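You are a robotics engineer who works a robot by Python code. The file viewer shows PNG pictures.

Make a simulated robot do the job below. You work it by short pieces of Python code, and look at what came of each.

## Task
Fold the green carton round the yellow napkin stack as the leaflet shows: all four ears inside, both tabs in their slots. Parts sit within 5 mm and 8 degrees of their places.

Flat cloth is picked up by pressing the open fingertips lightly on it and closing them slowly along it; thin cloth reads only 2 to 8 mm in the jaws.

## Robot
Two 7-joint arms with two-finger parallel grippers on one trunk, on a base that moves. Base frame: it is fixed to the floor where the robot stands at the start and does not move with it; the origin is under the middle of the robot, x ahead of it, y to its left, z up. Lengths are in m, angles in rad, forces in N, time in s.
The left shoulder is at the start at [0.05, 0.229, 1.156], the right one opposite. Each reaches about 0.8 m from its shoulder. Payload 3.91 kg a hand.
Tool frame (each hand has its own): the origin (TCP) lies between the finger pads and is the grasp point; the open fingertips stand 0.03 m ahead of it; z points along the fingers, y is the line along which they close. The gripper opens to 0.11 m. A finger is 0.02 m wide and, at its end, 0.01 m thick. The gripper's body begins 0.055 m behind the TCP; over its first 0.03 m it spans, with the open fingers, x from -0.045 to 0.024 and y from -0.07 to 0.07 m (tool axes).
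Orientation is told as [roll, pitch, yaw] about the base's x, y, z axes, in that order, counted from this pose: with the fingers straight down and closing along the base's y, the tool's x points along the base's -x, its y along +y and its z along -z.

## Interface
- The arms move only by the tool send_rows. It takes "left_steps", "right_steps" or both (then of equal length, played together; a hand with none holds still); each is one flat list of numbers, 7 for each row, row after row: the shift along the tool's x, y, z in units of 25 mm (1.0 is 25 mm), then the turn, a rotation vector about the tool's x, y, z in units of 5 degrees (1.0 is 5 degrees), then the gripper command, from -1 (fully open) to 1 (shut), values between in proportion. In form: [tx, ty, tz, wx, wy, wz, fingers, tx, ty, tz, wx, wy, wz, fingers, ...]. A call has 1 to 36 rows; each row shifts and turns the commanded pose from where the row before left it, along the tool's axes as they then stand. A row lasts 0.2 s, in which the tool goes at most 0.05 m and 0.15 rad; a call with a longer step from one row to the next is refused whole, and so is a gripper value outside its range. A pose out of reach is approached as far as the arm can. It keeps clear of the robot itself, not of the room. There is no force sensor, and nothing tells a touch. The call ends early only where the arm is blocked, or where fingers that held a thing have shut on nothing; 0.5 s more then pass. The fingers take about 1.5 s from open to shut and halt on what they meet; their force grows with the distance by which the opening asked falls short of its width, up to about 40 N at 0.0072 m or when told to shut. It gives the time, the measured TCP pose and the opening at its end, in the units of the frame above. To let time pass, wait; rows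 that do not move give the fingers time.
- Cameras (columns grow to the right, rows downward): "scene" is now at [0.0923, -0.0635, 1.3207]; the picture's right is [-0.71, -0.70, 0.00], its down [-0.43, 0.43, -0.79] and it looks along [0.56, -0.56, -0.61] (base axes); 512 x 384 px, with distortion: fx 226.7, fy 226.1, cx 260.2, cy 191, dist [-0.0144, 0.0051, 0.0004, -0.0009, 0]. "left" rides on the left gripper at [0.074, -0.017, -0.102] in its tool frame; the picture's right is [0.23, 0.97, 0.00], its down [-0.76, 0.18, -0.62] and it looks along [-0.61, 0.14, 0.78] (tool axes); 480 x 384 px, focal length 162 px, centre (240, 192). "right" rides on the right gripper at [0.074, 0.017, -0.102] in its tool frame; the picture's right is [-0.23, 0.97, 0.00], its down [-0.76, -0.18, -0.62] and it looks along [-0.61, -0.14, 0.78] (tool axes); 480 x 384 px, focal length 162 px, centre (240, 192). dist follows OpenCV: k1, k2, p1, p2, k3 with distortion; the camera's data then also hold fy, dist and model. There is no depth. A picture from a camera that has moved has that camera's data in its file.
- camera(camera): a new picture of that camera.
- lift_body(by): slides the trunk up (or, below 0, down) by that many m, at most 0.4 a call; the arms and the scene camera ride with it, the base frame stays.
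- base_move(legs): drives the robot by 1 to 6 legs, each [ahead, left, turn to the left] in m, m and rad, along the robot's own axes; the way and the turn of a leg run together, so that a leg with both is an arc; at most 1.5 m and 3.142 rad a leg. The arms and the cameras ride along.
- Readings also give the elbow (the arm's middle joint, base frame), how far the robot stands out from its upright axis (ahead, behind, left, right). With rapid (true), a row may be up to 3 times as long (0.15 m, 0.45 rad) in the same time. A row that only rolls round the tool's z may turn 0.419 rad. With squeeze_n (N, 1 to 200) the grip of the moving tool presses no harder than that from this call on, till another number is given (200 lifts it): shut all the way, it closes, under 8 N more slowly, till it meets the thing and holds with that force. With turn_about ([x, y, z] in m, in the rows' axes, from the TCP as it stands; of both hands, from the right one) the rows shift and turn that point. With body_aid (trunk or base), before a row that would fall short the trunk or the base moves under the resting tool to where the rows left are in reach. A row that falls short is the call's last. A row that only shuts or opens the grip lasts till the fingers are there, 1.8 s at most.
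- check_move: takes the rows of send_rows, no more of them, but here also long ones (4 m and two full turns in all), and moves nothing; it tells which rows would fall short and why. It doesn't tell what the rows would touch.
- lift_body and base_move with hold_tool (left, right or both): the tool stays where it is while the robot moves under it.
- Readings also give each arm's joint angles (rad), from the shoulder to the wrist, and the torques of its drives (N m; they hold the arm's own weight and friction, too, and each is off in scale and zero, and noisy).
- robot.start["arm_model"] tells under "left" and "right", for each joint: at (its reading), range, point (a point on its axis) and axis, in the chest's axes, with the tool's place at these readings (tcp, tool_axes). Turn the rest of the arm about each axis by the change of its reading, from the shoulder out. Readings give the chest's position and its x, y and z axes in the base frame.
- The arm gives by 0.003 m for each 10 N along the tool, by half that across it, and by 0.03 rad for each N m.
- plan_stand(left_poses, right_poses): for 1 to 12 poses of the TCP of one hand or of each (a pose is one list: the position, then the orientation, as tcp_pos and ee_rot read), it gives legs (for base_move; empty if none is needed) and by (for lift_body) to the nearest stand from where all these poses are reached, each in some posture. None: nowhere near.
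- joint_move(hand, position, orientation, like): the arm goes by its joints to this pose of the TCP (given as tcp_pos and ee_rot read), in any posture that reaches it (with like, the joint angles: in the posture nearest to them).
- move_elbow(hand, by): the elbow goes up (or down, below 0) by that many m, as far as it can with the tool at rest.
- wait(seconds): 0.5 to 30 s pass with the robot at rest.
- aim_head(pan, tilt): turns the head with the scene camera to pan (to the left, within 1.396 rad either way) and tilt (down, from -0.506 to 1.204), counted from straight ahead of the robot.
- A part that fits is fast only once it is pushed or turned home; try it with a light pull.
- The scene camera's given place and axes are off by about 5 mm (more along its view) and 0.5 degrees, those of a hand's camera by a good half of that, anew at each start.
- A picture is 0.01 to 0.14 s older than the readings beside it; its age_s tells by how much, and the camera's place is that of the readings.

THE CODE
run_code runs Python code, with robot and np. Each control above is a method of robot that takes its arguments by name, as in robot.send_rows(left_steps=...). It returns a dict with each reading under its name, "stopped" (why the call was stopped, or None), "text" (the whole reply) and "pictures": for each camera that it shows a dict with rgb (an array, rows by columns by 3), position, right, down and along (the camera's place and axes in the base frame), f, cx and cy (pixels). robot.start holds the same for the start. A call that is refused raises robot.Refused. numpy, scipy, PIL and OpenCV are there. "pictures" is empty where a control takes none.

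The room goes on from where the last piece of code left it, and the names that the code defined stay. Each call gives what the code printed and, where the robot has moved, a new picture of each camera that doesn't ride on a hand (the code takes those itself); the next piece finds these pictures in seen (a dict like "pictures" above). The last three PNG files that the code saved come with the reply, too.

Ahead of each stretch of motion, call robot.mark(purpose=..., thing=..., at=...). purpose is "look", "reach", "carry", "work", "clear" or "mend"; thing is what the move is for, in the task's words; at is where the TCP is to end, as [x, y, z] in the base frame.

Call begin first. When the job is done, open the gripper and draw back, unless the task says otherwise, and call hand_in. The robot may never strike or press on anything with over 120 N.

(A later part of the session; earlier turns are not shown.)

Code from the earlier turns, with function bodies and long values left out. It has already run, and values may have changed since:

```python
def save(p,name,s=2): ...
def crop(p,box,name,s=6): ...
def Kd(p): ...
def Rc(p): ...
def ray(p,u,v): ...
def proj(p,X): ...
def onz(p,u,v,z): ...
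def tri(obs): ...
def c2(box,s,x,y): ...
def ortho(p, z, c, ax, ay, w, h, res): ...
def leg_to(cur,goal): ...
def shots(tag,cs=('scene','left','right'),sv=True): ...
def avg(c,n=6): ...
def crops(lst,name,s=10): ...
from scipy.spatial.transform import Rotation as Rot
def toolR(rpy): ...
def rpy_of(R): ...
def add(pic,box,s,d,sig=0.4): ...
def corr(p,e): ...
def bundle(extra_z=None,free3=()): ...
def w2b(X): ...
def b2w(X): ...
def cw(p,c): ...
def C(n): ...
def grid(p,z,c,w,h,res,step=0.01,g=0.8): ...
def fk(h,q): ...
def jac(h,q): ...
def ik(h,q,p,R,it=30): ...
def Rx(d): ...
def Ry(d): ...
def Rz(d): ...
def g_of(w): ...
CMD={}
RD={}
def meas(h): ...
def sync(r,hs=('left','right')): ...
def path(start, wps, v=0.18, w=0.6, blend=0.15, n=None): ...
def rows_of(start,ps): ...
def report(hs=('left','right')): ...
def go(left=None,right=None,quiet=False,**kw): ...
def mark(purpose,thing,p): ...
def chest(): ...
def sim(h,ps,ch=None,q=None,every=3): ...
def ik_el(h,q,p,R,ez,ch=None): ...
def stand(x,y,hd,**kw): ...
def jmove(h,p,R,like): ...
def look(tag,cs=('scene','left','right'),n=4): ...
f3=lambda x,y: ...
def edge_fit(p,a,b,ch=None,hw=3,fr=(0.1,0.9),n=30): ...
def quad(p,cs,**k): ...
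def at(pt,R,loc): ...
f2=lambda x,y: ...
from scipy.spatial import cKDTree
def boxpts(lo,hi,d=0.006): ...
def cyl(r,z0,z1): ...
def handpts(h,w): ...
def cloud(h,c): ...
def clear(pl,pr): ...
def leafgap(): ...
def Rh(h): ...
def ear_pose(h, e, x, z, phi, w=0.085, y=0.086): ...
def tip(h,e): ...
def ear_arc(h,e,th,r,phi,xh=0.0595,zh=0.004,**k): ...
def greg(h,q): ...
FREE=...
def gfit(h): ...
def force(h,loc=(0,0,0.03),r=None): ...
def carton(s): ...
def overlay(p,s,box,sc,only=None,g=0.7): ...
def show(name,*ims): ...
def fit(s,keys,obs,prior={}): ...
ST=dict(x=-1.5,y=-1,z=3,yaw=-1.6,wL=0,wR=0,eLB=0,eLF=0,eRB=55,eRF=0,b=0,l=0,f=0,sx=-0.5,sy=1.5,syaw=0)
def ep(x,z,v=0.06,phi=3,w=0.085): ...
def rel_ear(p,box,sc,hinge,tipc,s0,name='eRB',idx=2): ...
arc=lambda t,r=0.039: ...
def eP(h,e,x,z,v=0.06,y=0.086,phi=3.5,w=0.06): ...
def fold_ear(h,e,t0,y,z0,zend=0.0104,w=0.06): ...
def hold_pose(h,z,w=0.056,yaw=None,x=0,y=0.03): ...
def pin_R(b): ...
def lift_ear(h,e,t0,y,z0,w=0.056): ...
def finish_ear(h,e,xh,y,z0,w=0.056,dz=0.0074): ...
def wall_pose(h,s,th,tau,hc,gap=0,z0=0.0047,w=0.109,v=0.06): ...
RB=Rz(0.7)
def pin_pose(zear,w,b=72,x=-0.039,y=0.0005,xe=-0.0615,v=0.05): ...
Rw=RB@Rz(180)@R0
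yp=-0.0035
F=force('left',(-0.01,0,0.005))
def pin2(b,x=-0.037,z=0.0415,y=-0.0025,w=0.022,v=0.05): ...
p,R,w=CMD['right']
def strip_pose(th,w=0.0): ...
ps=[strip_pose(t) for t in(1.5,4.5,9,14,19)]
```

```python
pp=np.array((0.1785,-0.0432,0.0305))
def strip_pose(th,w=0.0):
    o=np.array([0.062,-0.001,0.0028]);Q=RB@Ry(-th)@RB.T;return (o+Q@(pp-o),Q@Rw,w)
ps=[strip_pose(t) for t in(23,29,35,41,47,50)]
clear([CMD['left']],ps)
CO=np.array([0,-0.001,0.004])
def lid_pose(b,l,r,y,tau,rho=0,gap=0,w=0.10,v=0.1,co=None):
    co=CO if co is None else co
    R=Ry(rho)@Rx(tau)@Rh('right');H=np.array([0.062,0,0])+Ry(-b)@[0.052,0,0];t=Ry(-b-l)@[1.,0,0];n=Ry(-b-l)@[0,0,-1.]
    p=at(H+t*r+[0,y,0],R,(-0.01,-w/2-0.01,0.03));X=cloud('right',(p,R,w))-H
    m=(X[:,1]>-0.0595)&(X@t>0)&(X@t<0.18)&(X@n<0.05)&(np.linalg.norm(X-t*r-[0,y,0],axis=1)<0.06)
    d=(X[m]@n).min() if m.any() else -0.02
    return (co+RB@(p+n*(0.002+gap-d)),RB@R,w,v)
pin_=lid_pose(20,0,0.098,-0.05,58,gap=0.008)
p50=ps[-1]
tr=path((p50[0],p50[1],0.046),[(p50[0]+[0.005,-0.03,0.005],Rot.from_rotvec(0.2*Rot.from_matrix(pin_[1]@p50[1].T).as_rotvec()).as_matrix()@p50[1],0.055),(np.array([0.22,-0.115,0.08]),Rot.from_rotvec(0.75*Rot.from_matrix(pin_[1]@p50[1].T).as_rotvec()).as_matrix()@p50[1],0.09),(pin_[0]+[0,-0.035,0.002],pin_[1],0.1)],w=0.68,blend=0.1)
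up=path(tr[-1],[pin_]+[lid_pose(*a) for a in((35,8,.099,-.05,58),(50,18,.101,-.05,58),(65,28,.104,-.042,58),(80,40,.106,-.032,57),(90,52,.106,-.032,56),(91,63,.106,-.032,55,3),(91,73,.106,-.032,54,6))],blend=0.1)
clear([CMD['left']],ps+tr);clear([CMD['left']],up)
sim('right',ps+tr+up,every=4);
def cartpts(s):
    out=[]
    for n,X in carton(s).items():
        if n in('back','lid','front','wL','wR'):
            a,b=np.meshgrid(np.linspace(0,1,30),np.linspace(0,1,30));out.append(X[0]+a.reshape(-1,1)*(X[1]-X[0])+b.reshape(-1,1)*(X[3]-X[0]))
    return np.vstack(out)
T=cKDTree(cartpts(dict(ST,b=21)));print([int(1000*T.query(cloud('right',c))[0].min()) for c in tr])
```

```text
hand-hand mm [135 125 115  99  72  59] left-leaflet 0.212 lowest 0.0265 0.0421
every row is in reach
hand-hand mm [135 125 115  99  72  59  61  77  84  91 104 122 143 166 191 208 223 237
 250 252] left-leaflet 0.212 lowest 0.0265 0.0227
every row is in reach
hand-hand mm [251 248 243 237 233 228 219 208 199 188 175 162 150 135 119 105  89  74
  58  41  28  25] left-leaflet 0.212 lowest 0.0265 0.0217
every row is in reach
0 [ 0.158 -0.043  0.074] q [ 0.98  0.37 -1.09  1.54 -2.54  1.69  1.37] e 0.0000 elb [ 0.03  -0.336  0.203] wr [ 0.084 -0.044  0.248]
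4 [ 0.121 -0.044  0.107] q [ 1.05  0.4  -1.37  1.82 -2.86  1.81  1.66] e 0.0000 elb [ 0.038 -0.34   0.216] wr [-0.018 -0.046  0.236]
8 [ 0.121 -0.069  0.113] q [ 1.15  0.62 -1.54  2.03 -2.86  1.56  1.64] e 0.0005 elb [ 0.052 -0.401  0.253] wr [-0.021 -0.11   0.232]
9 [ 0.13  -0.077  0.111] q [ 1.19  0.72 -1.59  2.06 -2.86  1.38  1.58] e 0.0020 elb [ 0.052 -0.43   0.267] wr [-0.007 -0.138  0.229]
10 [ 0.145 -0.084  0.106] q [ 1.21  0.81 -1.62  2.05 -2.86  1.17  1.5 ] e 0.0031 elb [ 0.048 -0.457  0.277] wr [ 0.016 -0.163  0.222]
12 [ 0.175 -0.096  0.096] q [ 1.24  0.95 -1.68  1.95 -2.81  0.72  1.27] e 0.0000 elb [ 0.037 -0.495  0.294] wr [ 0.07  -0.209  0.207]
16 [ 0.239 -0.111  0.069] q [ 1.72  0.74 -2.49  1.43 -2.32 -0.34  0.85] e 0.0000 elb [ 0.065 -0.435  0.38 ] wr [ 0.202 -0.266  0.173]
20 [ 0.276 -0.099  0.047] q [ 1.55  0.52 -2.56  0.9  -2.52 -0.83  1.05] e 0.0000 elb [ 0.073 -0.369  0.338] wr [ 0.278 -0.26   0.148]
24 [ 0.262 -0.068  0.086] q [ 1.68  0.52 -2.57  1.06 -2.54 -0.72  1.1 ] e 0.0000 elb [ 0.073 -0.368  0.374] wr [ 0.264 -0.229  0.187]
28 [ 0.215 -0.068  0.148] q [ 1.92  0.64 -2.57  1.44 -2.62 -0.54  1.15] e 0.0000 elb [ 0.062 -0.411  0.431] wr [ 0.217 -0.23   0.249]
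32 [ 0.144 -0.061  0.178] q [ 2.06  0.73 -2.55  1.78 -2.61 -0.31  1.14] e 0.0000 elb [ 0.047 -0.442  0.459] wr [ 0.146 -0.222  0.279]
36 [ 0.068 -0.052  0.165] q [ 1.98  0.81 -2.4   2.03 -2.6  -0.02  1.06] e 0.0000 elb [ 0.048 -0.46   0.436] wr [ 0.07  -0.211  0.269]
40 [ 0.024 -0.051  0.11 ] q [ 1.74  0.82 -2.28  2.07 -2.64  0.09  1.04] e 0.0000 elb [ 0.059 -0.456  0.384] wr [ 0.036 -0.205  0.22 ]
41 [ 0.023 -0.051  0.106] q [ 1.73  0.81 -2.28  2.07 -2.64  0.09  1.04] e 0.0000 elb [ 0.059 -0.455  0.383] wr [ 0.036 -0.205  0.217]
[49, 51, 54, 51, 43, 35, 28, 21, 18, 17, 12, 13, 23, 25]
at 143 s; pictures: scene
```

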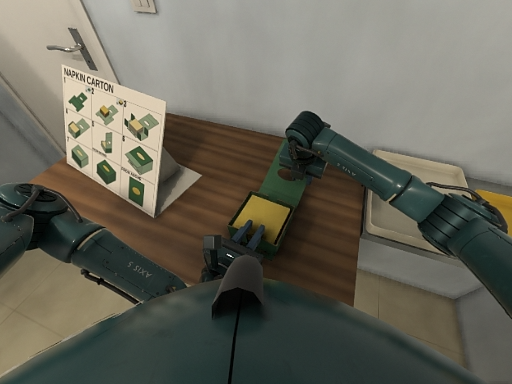

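```python
ps=[strip_pose(t) for t in(23,29,35,41,46,48)];p50=ps[-1]
pin_=lid_pose(19,0,0.098,-0.05,58,gap=0.008)
tr=path((p50[0],p50[1],0.046),[(np.array([0.175,-0.07,0.125]),Ry(-22)@Rz(-62)@Rx(6)@Rh('right'),0.06),(np.array([0.245,-0.112,0.10]),Ry(-3)@Rz(-20)@Rx(32)@Rh('right'),0.09),(pin_[0]+[0,-0.035,0.002],pin_[1],0.1)],w=0.7,blend=0.1)
up=path(tr[-1],[pin_]+[lid_pose(*a) for a in((35,8,.099,-.05,58),(50,18,.101,-.05,58),(65,28,.104,-.042,58),(80,40,.106,-.032,57),(90,52,.106,-.032,56),(91,63,.106,-.032,55,3),(91,73,.106,-.032,54,6))],blend=0.1)
clear([CMD['left']],ps+tr);sim('right',ps+tr+up,every=4);dd=[int(1000*T.query(cloud('right',c))[0].min()) for c in tr];print(dd)
go(right=ps);print(force('right'));look('44',('left',),1)
go(right=[(p50[0],p50[1],0.046)],quiet=True)
look('45',('left','scene'),1);show('a.png',overlay(C('44l'),dict(ST,b=48),(110,0,370,230),3),overlay(C('45l'),dict(ST,b=20),(110,0,370,230),3))
```

```text
hand-hand mm [135 125 115  99  77  68  74 102 116 129 142 153 165 181 200 221 231 237
 241 246 251 253] left-leaflet 0.212 lowest 0.0265 0.0199
every row is in reach
0 [ 0.158 -0.043  0.074] q [ 0.98  0.37 -1.09  1.54 -2.54  1.69  1.37] e 0.0000 elb [ 0.03  -0.336  0.203] wr [ 0.084 -0.044  0.248]
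4 [ 0.123 -0.044  0.105] q [ 1.03  0.4  -1.34  1.81 -2.86  1.8   1.63] e 0.0000 elb [ 0.035 -0.341  0.212] wr [-0.014 -0.046  0.237]
8 [ 0.146 -0.056  0.116] q [ 1.13  0.5  -1.34  1.8  -2.62  1.68  1.39] e 0.0000 elb [ 0.051 -0.365  0.244] wr [ 0.028 -0.066  0.265]
12 [ 0.197 -0.083  0.117] q [ 1.18  0.68 -1.28  1.69 -2.28  1.37  0.73] e 0.0000 elb [ 0.055 -0.417  0.268] wr [ 0.116 -0.123  0.285]
16 [ 0.245 -0.11   0.097] q [ 1.11  0.82 -1.22  1.48 -1.81  0.95 -0.19] e 0.0000 elb [ 0.042 -0.463  0.267] wr [ 0.203 -0.209  0.254]
20 [ 0.275 -0.103  0.047] q [ 0.9   0.64 -0.94  0.94 -1.13  0.95 -1.34] e 0.0000 elb [ 0.028 -0.423  0.209] wr [ 0.275 -0.262  0.15 ]
24 [ 0.275 -0.07   0.048] q [ 0.94  0.56 -0.95  0.86 -1.13  0.95 -1.35] e 0.0000 elb [ 0.032 -0.396  0.208] wr [ 0.277 -0.231  0.149]
28 [ 0.244 -0.068  0.118] q [ 0.97  0.72 -0.99  1.23 -1.2   0.88 -1.05] e 0.0000 elb [ 0.035 -0.443  0.231] wr [ 0.246 -0.229  0.219]
32 [ 0.183 -0.066  0.166] q [ 0.99  0.87 -1.05  1.6  -1.32  0.78 -0.73] e 0.0000 elb [ 0.029 -0.484  0.253] wr [ 0.185 -0.227  0.267]
36 [ 0.106 -0.056  0.176] q [ 1.01  0.95 -1.13  1.91 -1.56  0.68 -0.38] e 0.0000 elb [ 0.023 -0.503  0.263] wr [ 0.108 -0.216  0.278]
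40 [ 0.038 -0.052  0.142] q [ 0.93  0.96 -1.21  2.1  -1.89  0.62 -0.07] e 0.0000 elb [ 0.015 -0.508  0.25 ] wr [ 0.042 -0.209  0.249]
43 [ 0.023 -0.051  0.106] q [ 0.88  0.93 -1.25  2.07 -1.88  0.6  -0.07] e 0.0000 elb [ 0.011 -0.504  0.236] wr [ 0.036 -0.205  0.217]
[45, 44, 42, 42, 41, 37, 31, 25, 22, 21, 20, 14, 11, 17, 25, 27]
t 145.0 rows 6
right tcp [118.2 -43.5 108.3] err mm [-1.3  0.4  0.8] rot err deg [ 0.12 -0.36  0.03] w 0.0306 elbow [ 0.06  -0.336  0.264]
   q [1.241, 0.41, -1.6, 1.833, -2.712, 1.756, 1.847] tau [12.38, -1.17, 6.01, 2.31, -0.44, 0.14, -0.09]
[ 1.2 -0.2 -0.2]
at 146 s; pictures: scene, a.png
```

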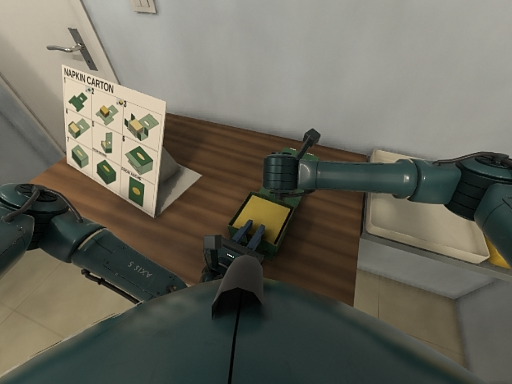

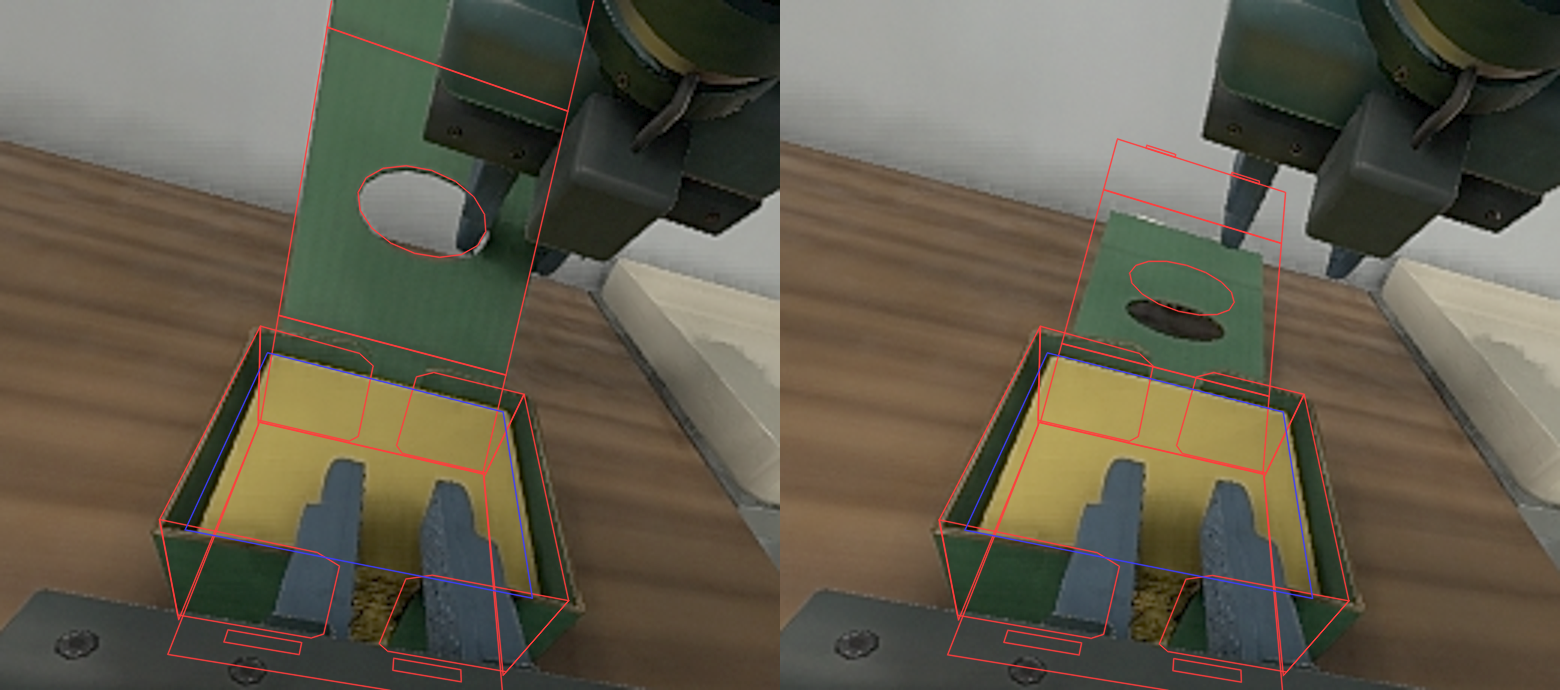

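```python
look('46',n=2)
p=C('46l');show('a.png',overlay(p,dict(ST,b=8),(180,50,310,150),8),overlay(C('46r'),dict(ST,b=8),(80,0,400,230),3))
bx=(110,0);s=fit(dict(ST,b=8),['b'],[(p,'front',2,c2(bx,3,1112-780,211)),(p,'front',1,c2(bx,3,1262-780,254))]);s=fit(dict(ST,b=8),['b'],[(p,'win',4,c2(bx,3,1126-780,309)),(p,'win',12,c2(bx,3,1224-780,333))])
```

```text
{'b': 8.9} res 0.4
{'b': 8.5} res 0.5
at 146 s; pictures: a.png
```

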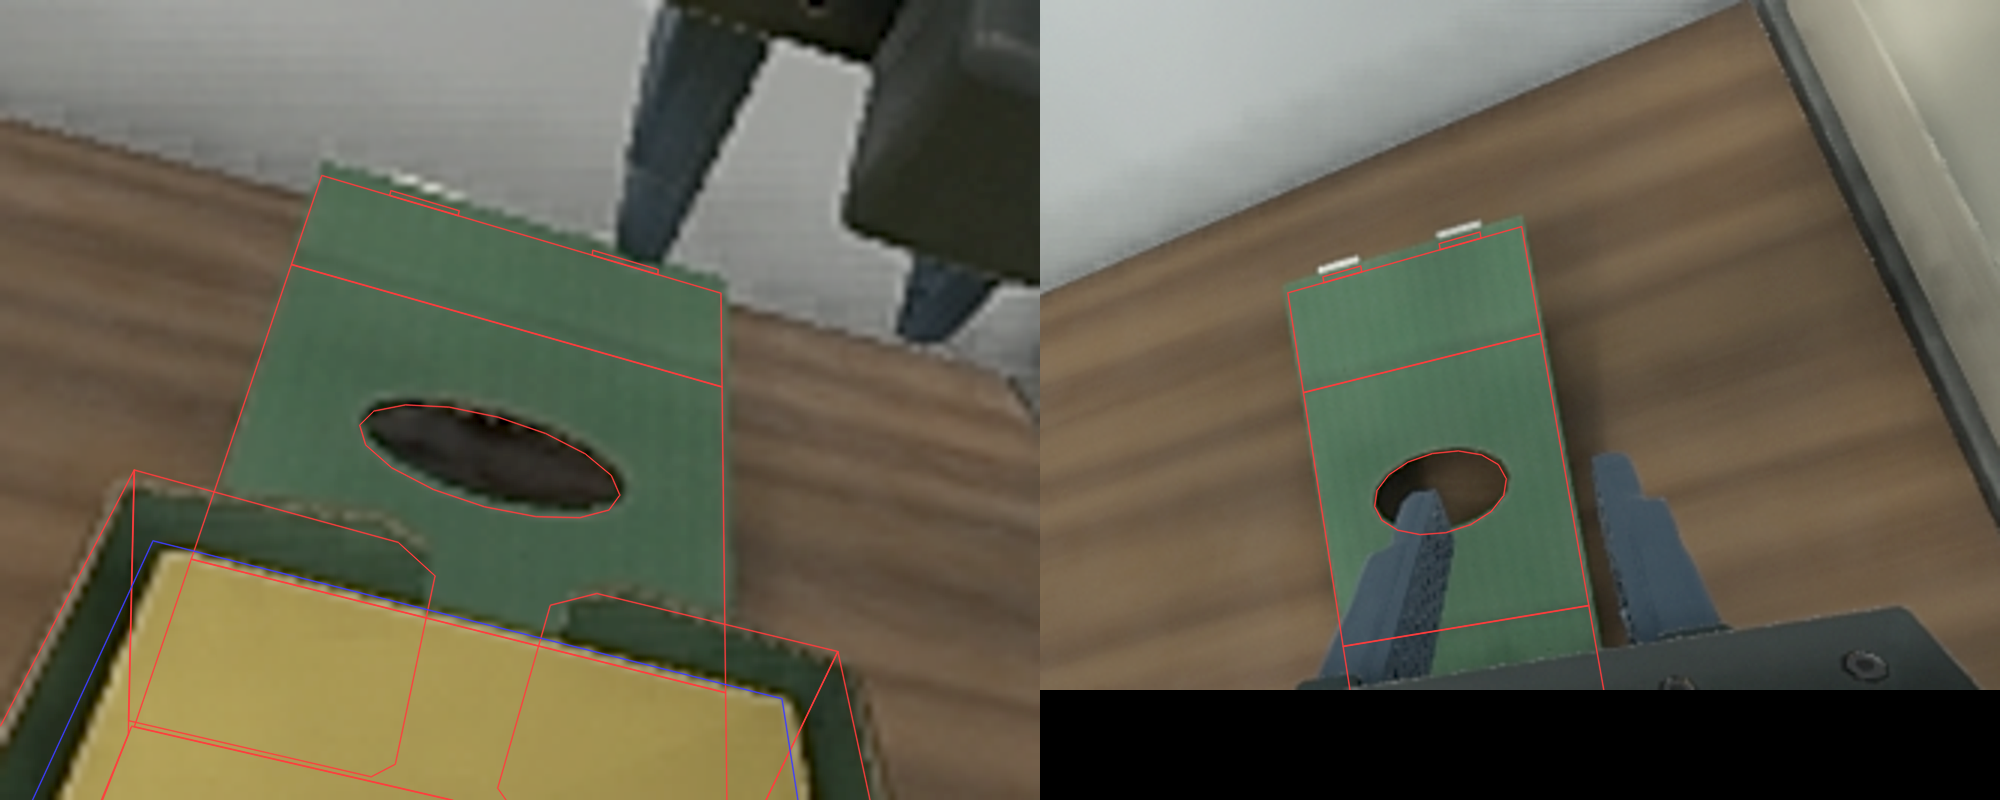

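```python
def under(y,z,tau,x=0.231,w=0.10,v=0.06):
    R=RB@Rx(tau)@Rh('right');return (at((x,y,z),R,(0.01,-w/2-0.01,0.03)),R,w,v)
tr=path(CMD['right'],[(np.array([0.175,-0.065,0.115]),Ry(-22)@Rz(-62)@Rx(6)@Rh('right'),0.06),(np.array([0.255,-0.095,0.085]),Ry(-3)@Rz(-18)@Rx(32)@Rh('right'),0.09),under(-0.069,0.035,47,v=0.12),under(-0.066,0.02,50)],w=0.7,blend=0.1)
T=cKDTree(cartpts(dict(ST,b=9)));dd=[int(1000*T.query(cloud('right',c))[0].min()) for c in tr];print(dd);clear([CMD['left']],tr)
assert min(dd)>=5
mark("reach","lid of the carton",tr[-1][0]);go(right=tr);FREE['right'].append(dict(RD))
look('47',n=2);show('a.png',overlay(C('47l'),dict(ST,b=9),(180,40,400,170),5),overlay(C('47r'),dict(ST,b=9),(80,40,400,230),3))
```

```text
[59, 62, 60, 58, 57, 53, 48, 43, 38, 32, 29, 24, 18, 12, 10, 11, 12]
hand-hand mm [ 73  98 112 124 135 146 157 171 189 208 229 241 250 259 265 265 266] left-leaflet 0.212 lowest 0.0265 0.0047
every row is in reach
t 149.4 rows 17
right tcp [291.7 -91.6  32.2] err mm [0.3 3.1 0.6] rot err deg [-0.1   0.07  0.01] w 0.0984 elbow [ 0.043 -0.391  0.233]
   q [1.063, 0.565, -1.182, 0.75, -1.056, 0.965, -1.36] tau [15.52, 2.07, 4.54, 2.88, 0.47, -0.06, 0.09]
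at 149 s; pictures: scene
```

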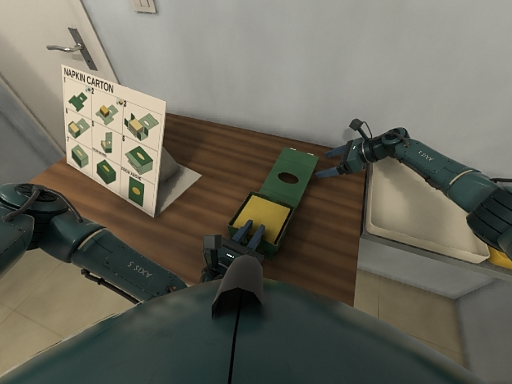

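```python
show('a.png',overlay(C('47l'),dict(ST,b=9),(180,40,400,170),6));show('b.png',overlay(C('47r'),dict(ST,b=9),(40,40,400,230),4))
```

```text
at 149 s; pictures: a.png, b.png
```

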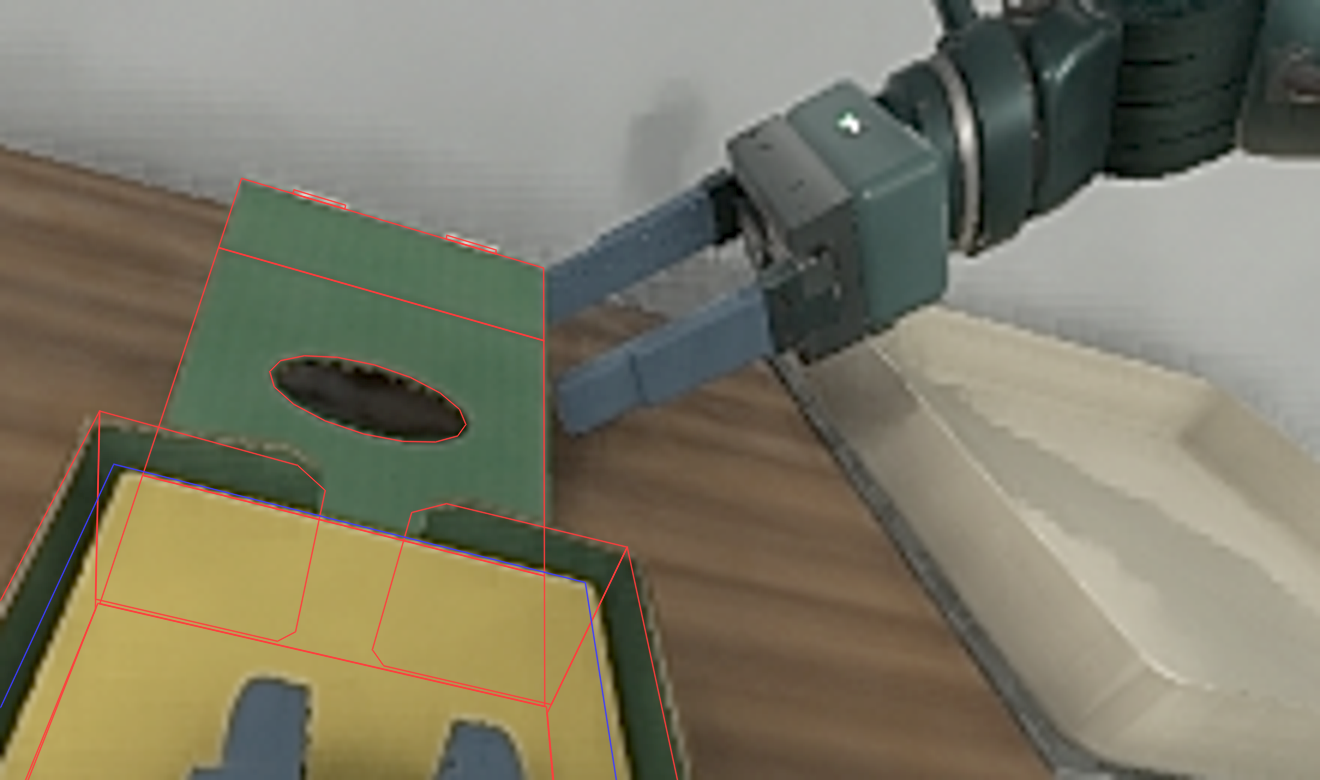

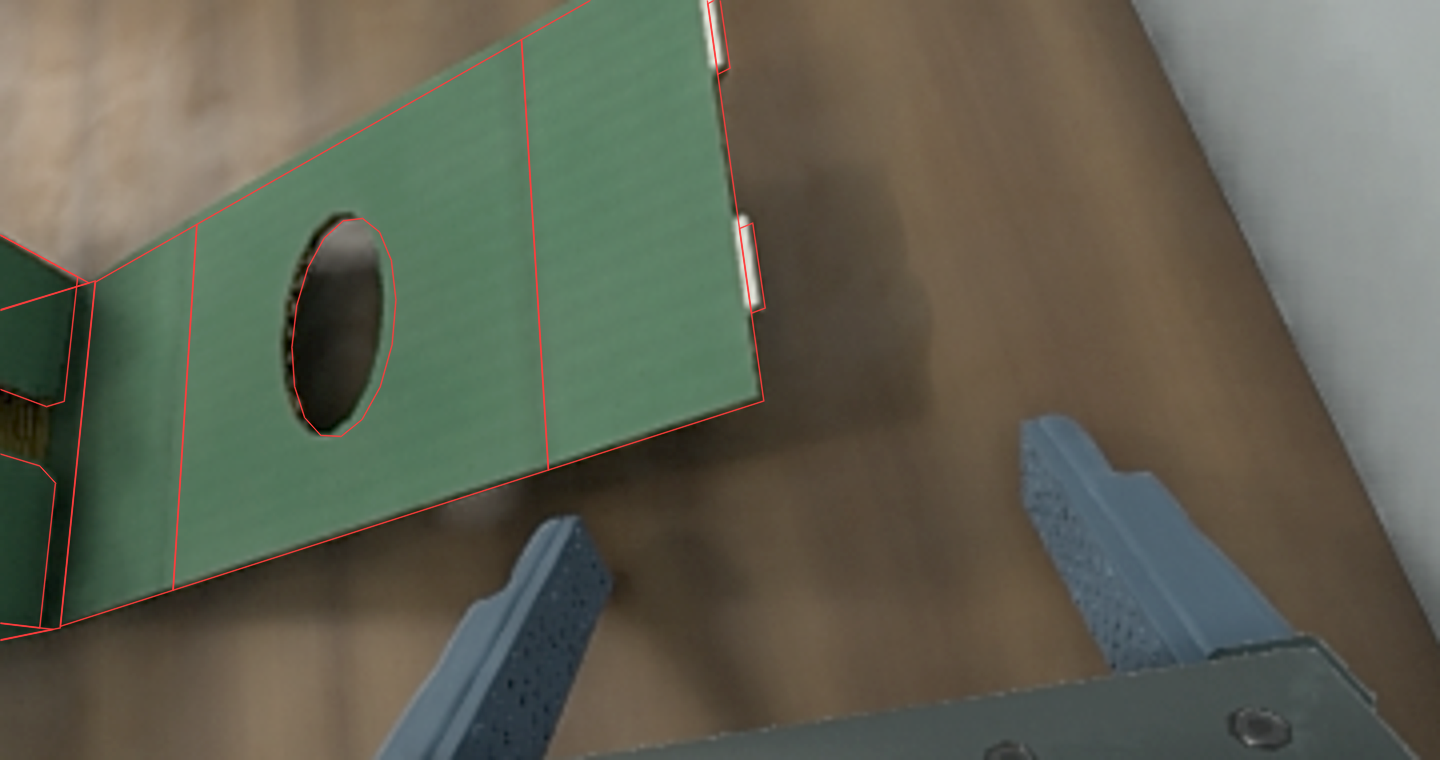

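```python
CO=np.array([-0.0005,-0.002,0.003])
up=path(CMD['right'],[under(-0.055,0.021,54,x=0.229,v=0.04),under(-0.044,0.023,58,x=0.228,v=0.04)]+[lid_pose(*a) for a in((16,0,.110,-.051,58),(26,1,.107,-.05,58),(38,4,.104,-.05,58),(52,10,.103,-.05,58),(66,17,.104,-.042,58),(80,26,.106,-.033,57),(90,35,.106,-.033,56))],blend=0.1)
clear([CMD['left']],up)
mark("work","back wall of the carton",up[-1][0]);go(right=up);print(force('right',(-0.01,-0.06,0.03)),force('left',(-0.01,0,0.02)))
look('48',n=1);ST.update(b=90,l=35);show('a.png',overlay(C('48l'),ST,(80,0,400,230),4));show('b.png',overlay(C('48r'),ST,(0,0,360,230),4));show('c.png',overlay(C('48s'),ST,(150,100,370,290),6))
```

```text
hand-hand mm [265 263 260 257 252 247 241 233 225 214 205 194 182 171 158 144 131 118
 103  92  90] left-leaflet 0.212 lowest 0.0265 0.0047
every row is in reach
t 154.1 rows 21
right tcp [ 61.2 -53.3 169.3] err mm [-1.7  0.2  1.3] rot err deg [0.04 0.   0.1 ] w 0.0983 elbow [ 0.033 -0.509  0.301]
   q [1.234, 0.997, -1.457, 2.059, -1.717, 0.532, -0.113] tau [10.09, 0.62, 6.06, 2.88, 0.21, -0.51, 0.03]
[ 1.9 -0.1  0.2] [-0.6  2.8 15.7]
at 154 s; pictures: scene, a.png, b.png, c.png
```

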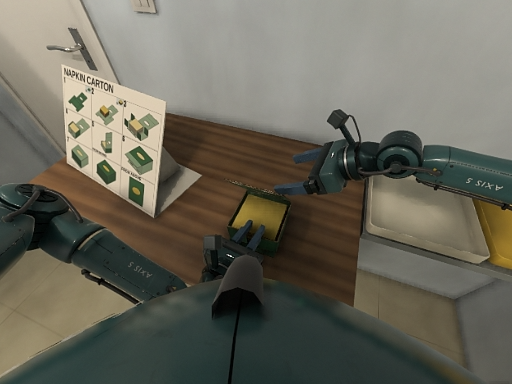

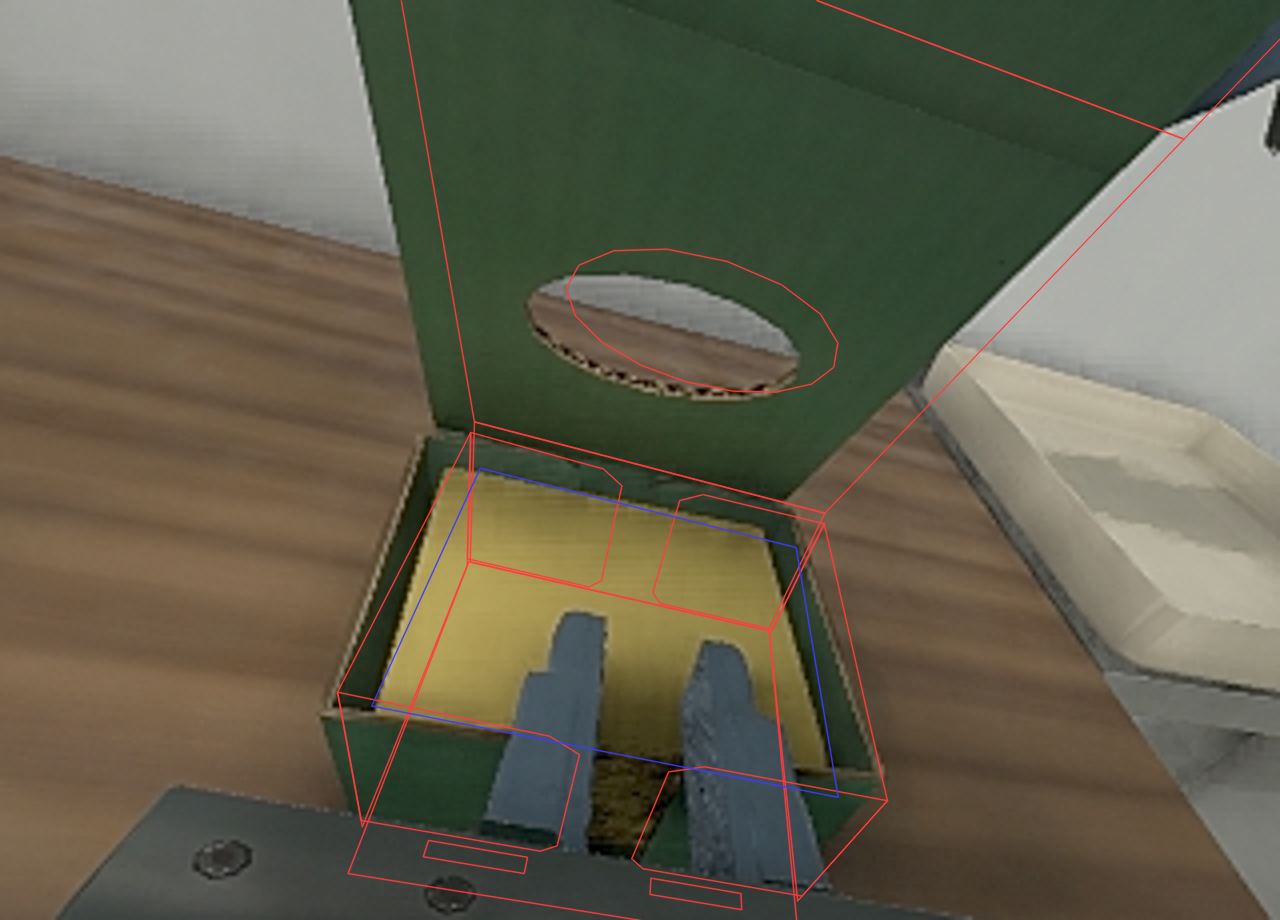

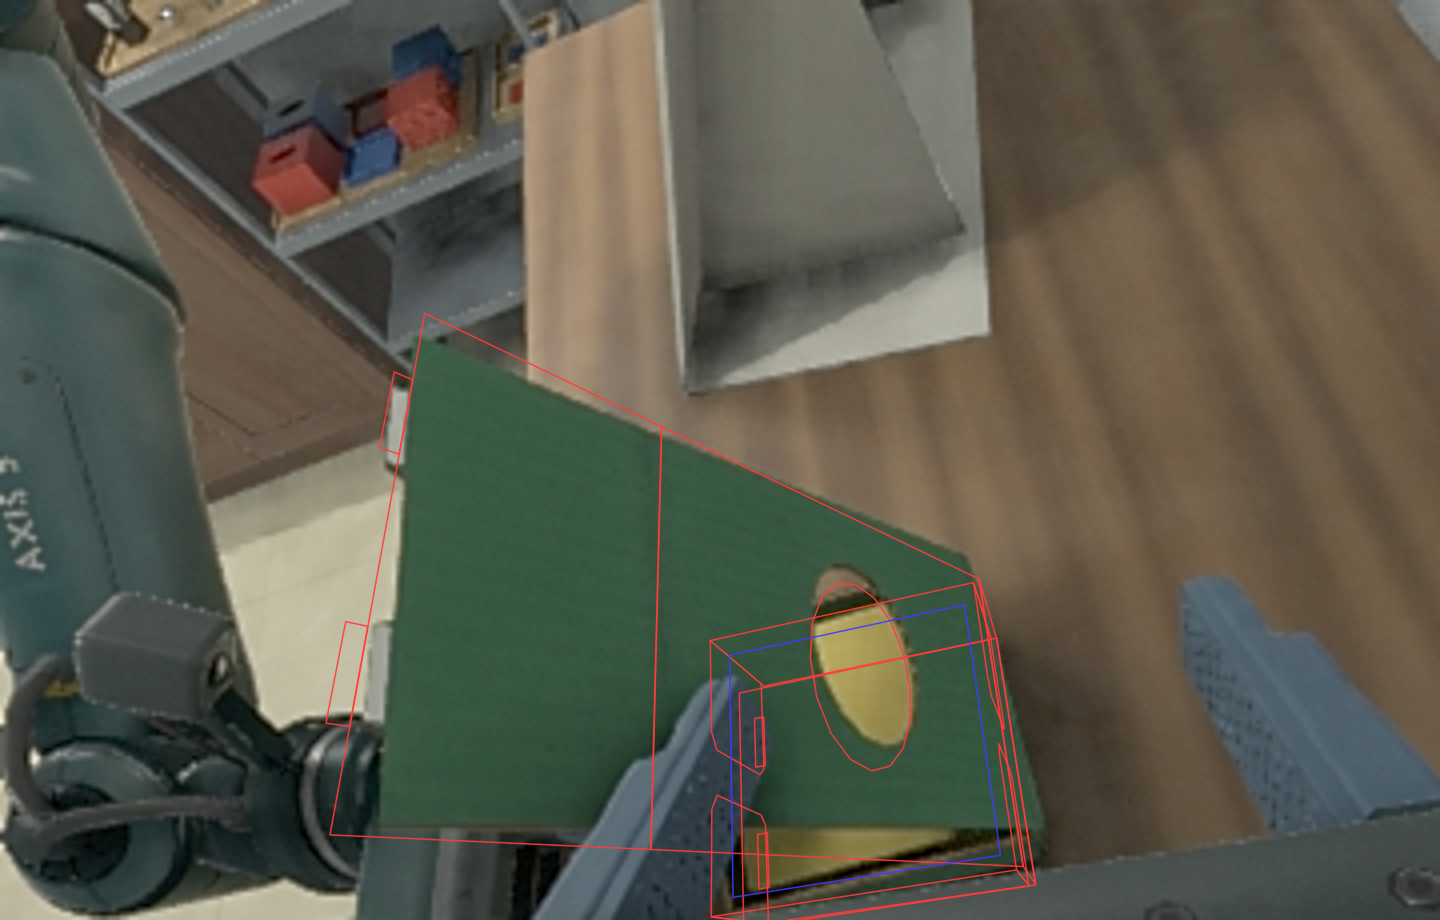

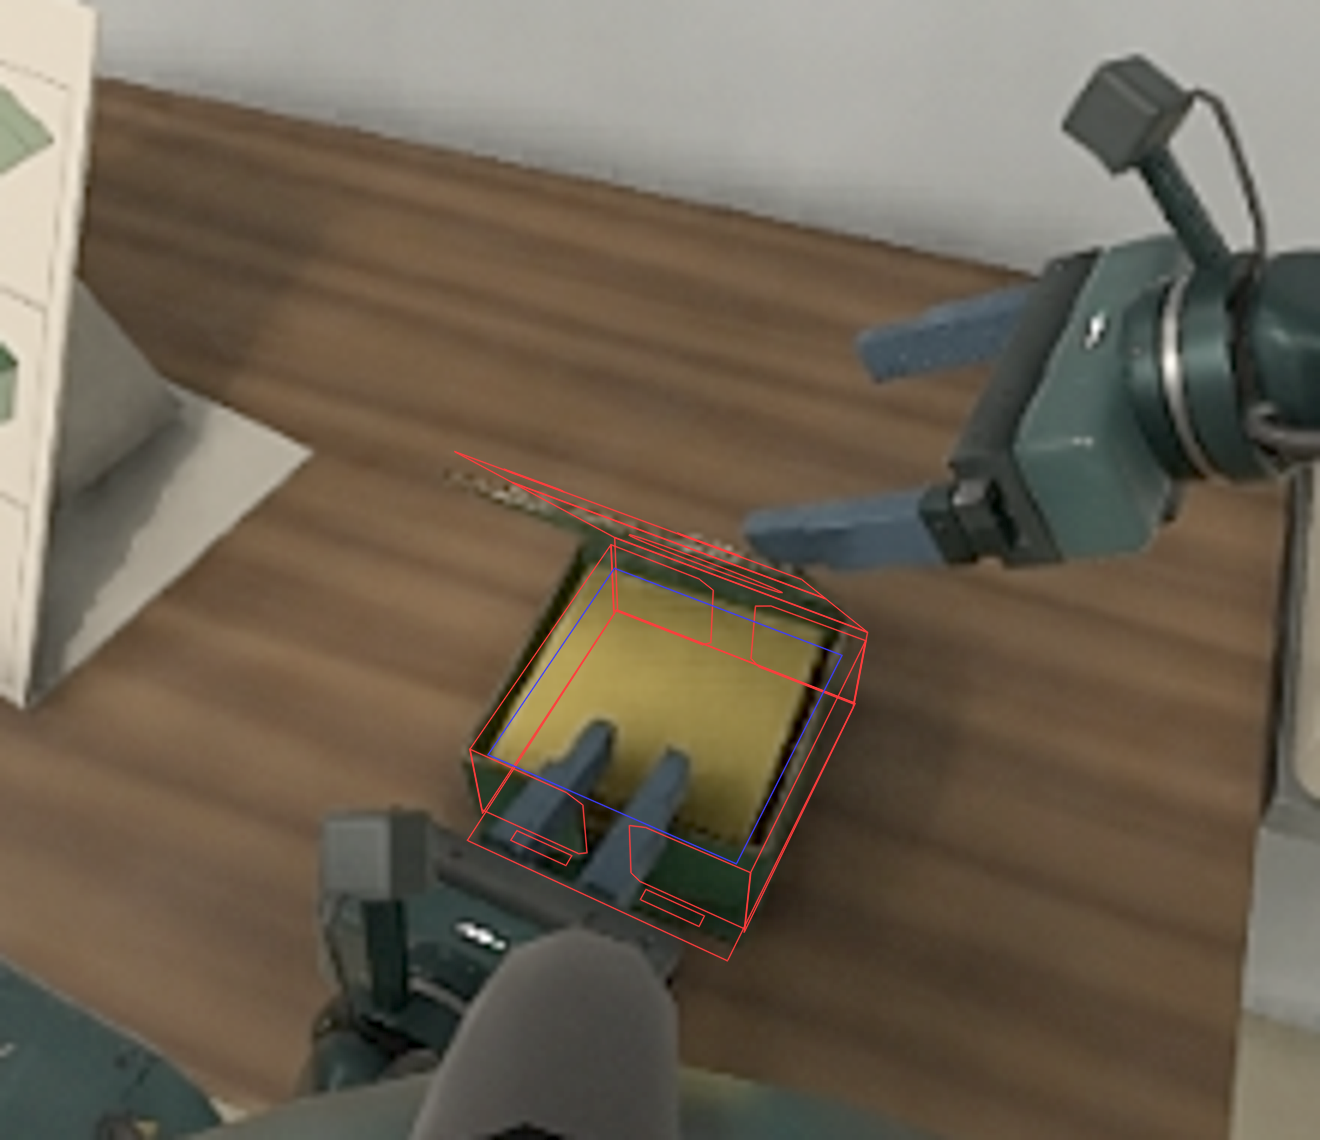

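```python
def ob(p,box,sc,lst): return [(p,n,i,c2(box,sc,*uv)) for n,i,uv in lst]
oL=ob(C('48l'),(80,0),4,[('wL',3,(329,712)),('wR',3,(878,774)),('wL',2,(425,438)),('wR',2,(791,506)),('lid',3,(436,424)),('lid',0,(786,498)),('win',4,(528,310)),('win',12,(799,360)),('lid',1,(1118,173)),('stack',2,(445,467)),('stack',1,(763,529))])
oR=ob(C('48r'),(0,0),4,[('front',2,(422,338)),('front',1,(379,830)),('lid',3,(967,556)),('lid',0,(1040,828))])
s1_=fit(ST,['x','y','z','yaw','wL','wR','b','l','sx','sy'],oL,dict(z=1,b=3))
s2_=fit(s1_,['x','y','z','yaw','l','f'],oR,dict(z=1,f=1))
show('a.png',overlay(C('48l'),s1_,(140,60,330,230),7));show('c.png',overlay(C('48s'),s1_,(200,160,330,270),8))
```

```text
{'x': 2.2, 'y': 4.0, 'z': 1.2, 'yaw': 6.8, 'wL': 87.8, 'wR': 90.0, 'b': 89.0, 'l': 38.9, 'sx': 1.7, 'sy': 1.2} res 2.1
{'x': 1.8, 'y': 4.8, 'z': 1.5, 'yaw': 6.0, 'l': 38.2, 'f': -0.0} res 0.9
at 154 s; pictures: a.png, c.png
```

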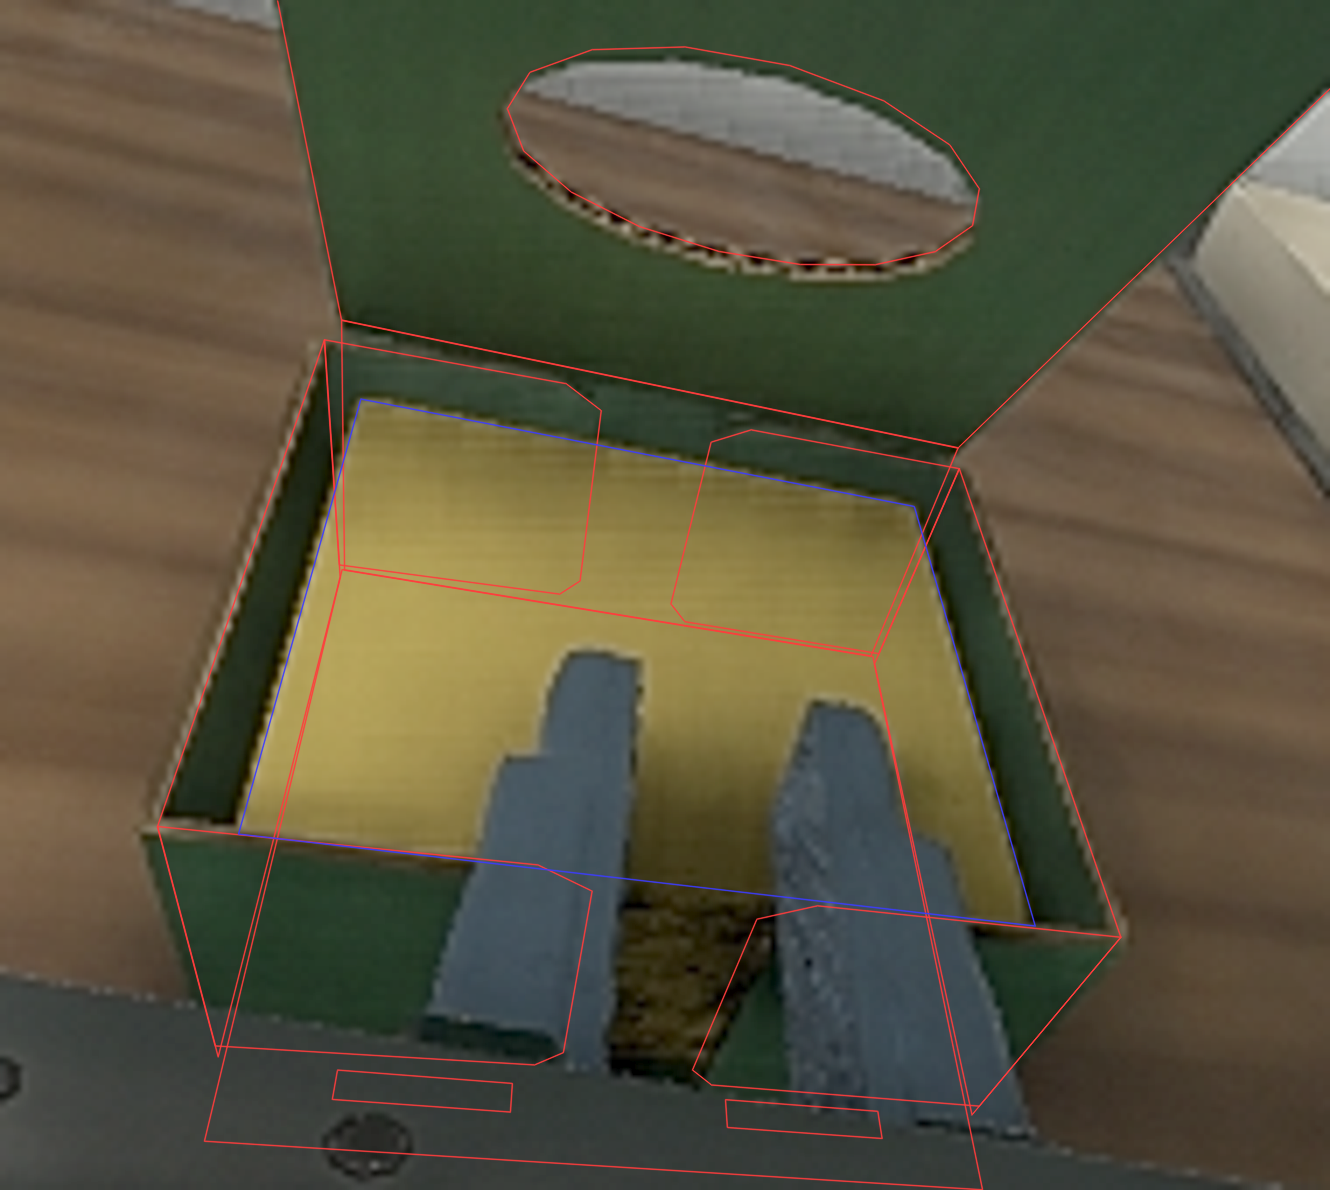

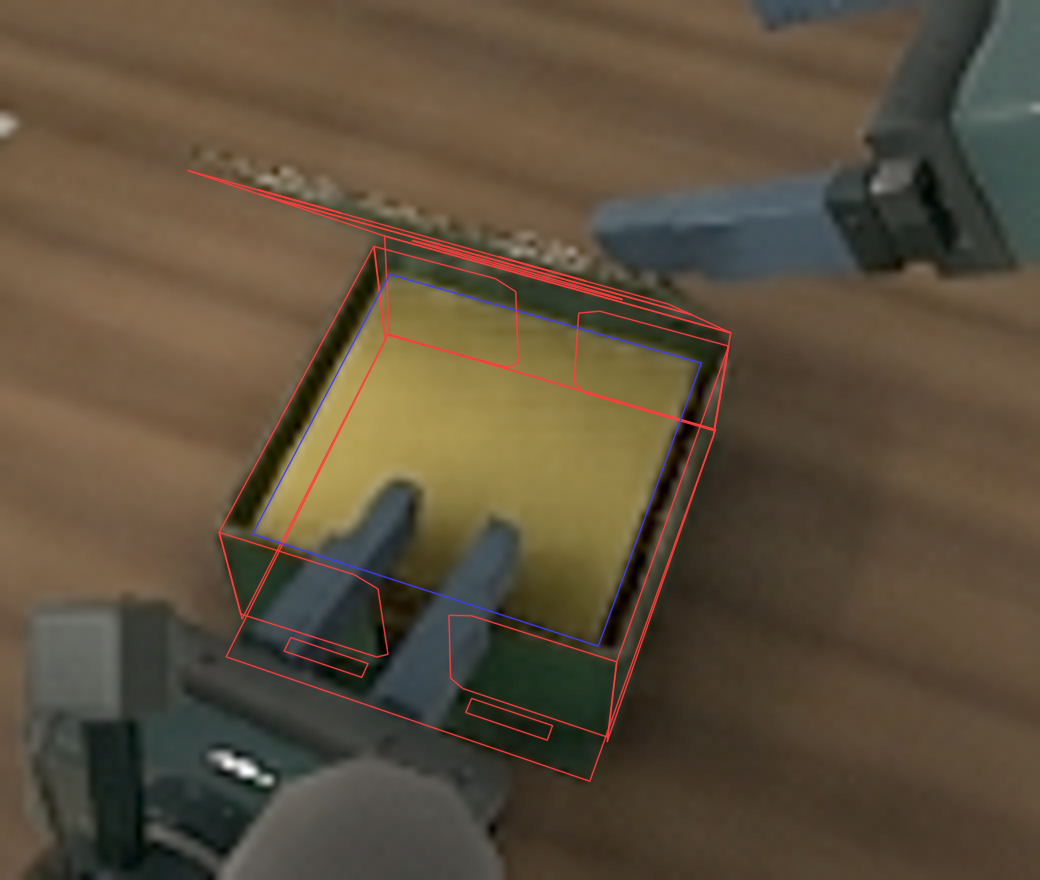

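```python
ST=dict(s1_,x=2,y=4.4,z=2,yaw=6.4,sx=0,sy=1.5)
RB=Rz(6.4);CO=np.array([0.002,0.0044,0.003])
def inlid(c,b,l,loc):
    X=RB.T@(c[0]+c[1]@np.array(loc)-CO)-(np.array([0.062,0,0])+Ry(-b)@[0.052,0,0]);return (Ry(-b-l).T@X*1000).round(1)
print(inlid(meas('right'),89,38.5,(-0.01,-0.0592,0.03)),inlid(CMD['right'],89,38.5,(-0.01,-0.06,0.03)))
r_,y_,_=inlid(CMD['right'],89,38.5,(-0.01,-0.06,0.03))/1000
up=path(CMD['right'],[lid_pose(*a,v=0.07) for a in((89.5,48,r_,y_,56,1),(90,60,r_,y_,55,3),(90.5,73,r_,y_,54,5))],blend=0.1)
clear([CMD['left']],up)
mark("work","lid of the carton",lid_pose(90,88,r_,y_,54,9)[0]);go(right=up);print(force('right',(-0.01,-0.05,0.03)),force('left',(-0.01,0,0.02)))
look('49',n=2);ST.update(b=90,l=73);show('a.png',overlay(C('49l'),ST,(80,20,400,230),4));show('b.png',overlay(C('49r'),ST,(20,40,360,230),4));show('c.png',overlay(C('49s'),ST,(170,140,350,290),6))
```

```text
[111.9 -39.   -0.8] [110.3 -39.2  -0.8]
hand-hand mm [88 80 70 59 49 38 31 29] left-leaflet 0.212 lowest 0.0265 0.0778
every row is in reach
t 155.9 rows 8
right tcp [ 26.4 -49.4 110.1] err mm [-0.2  1.4  1.5] rot err deg [ 0.33 -0.03 -0.06] w 0.0984 elbow [ 0.032 -0.499  0.274]
   q [1.119, 0.944, -1.506, 2.012, -1.611, 0.494, -0.295] tau [9.5, 0.65, 4.89, 3.0, 0.08, -0.26, -0.08]
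[ 1.7 -1.7  2.9] [-0.9  1.4 14.7]
at 156 s; pictures: scene, a.png, b.png, c.png
```

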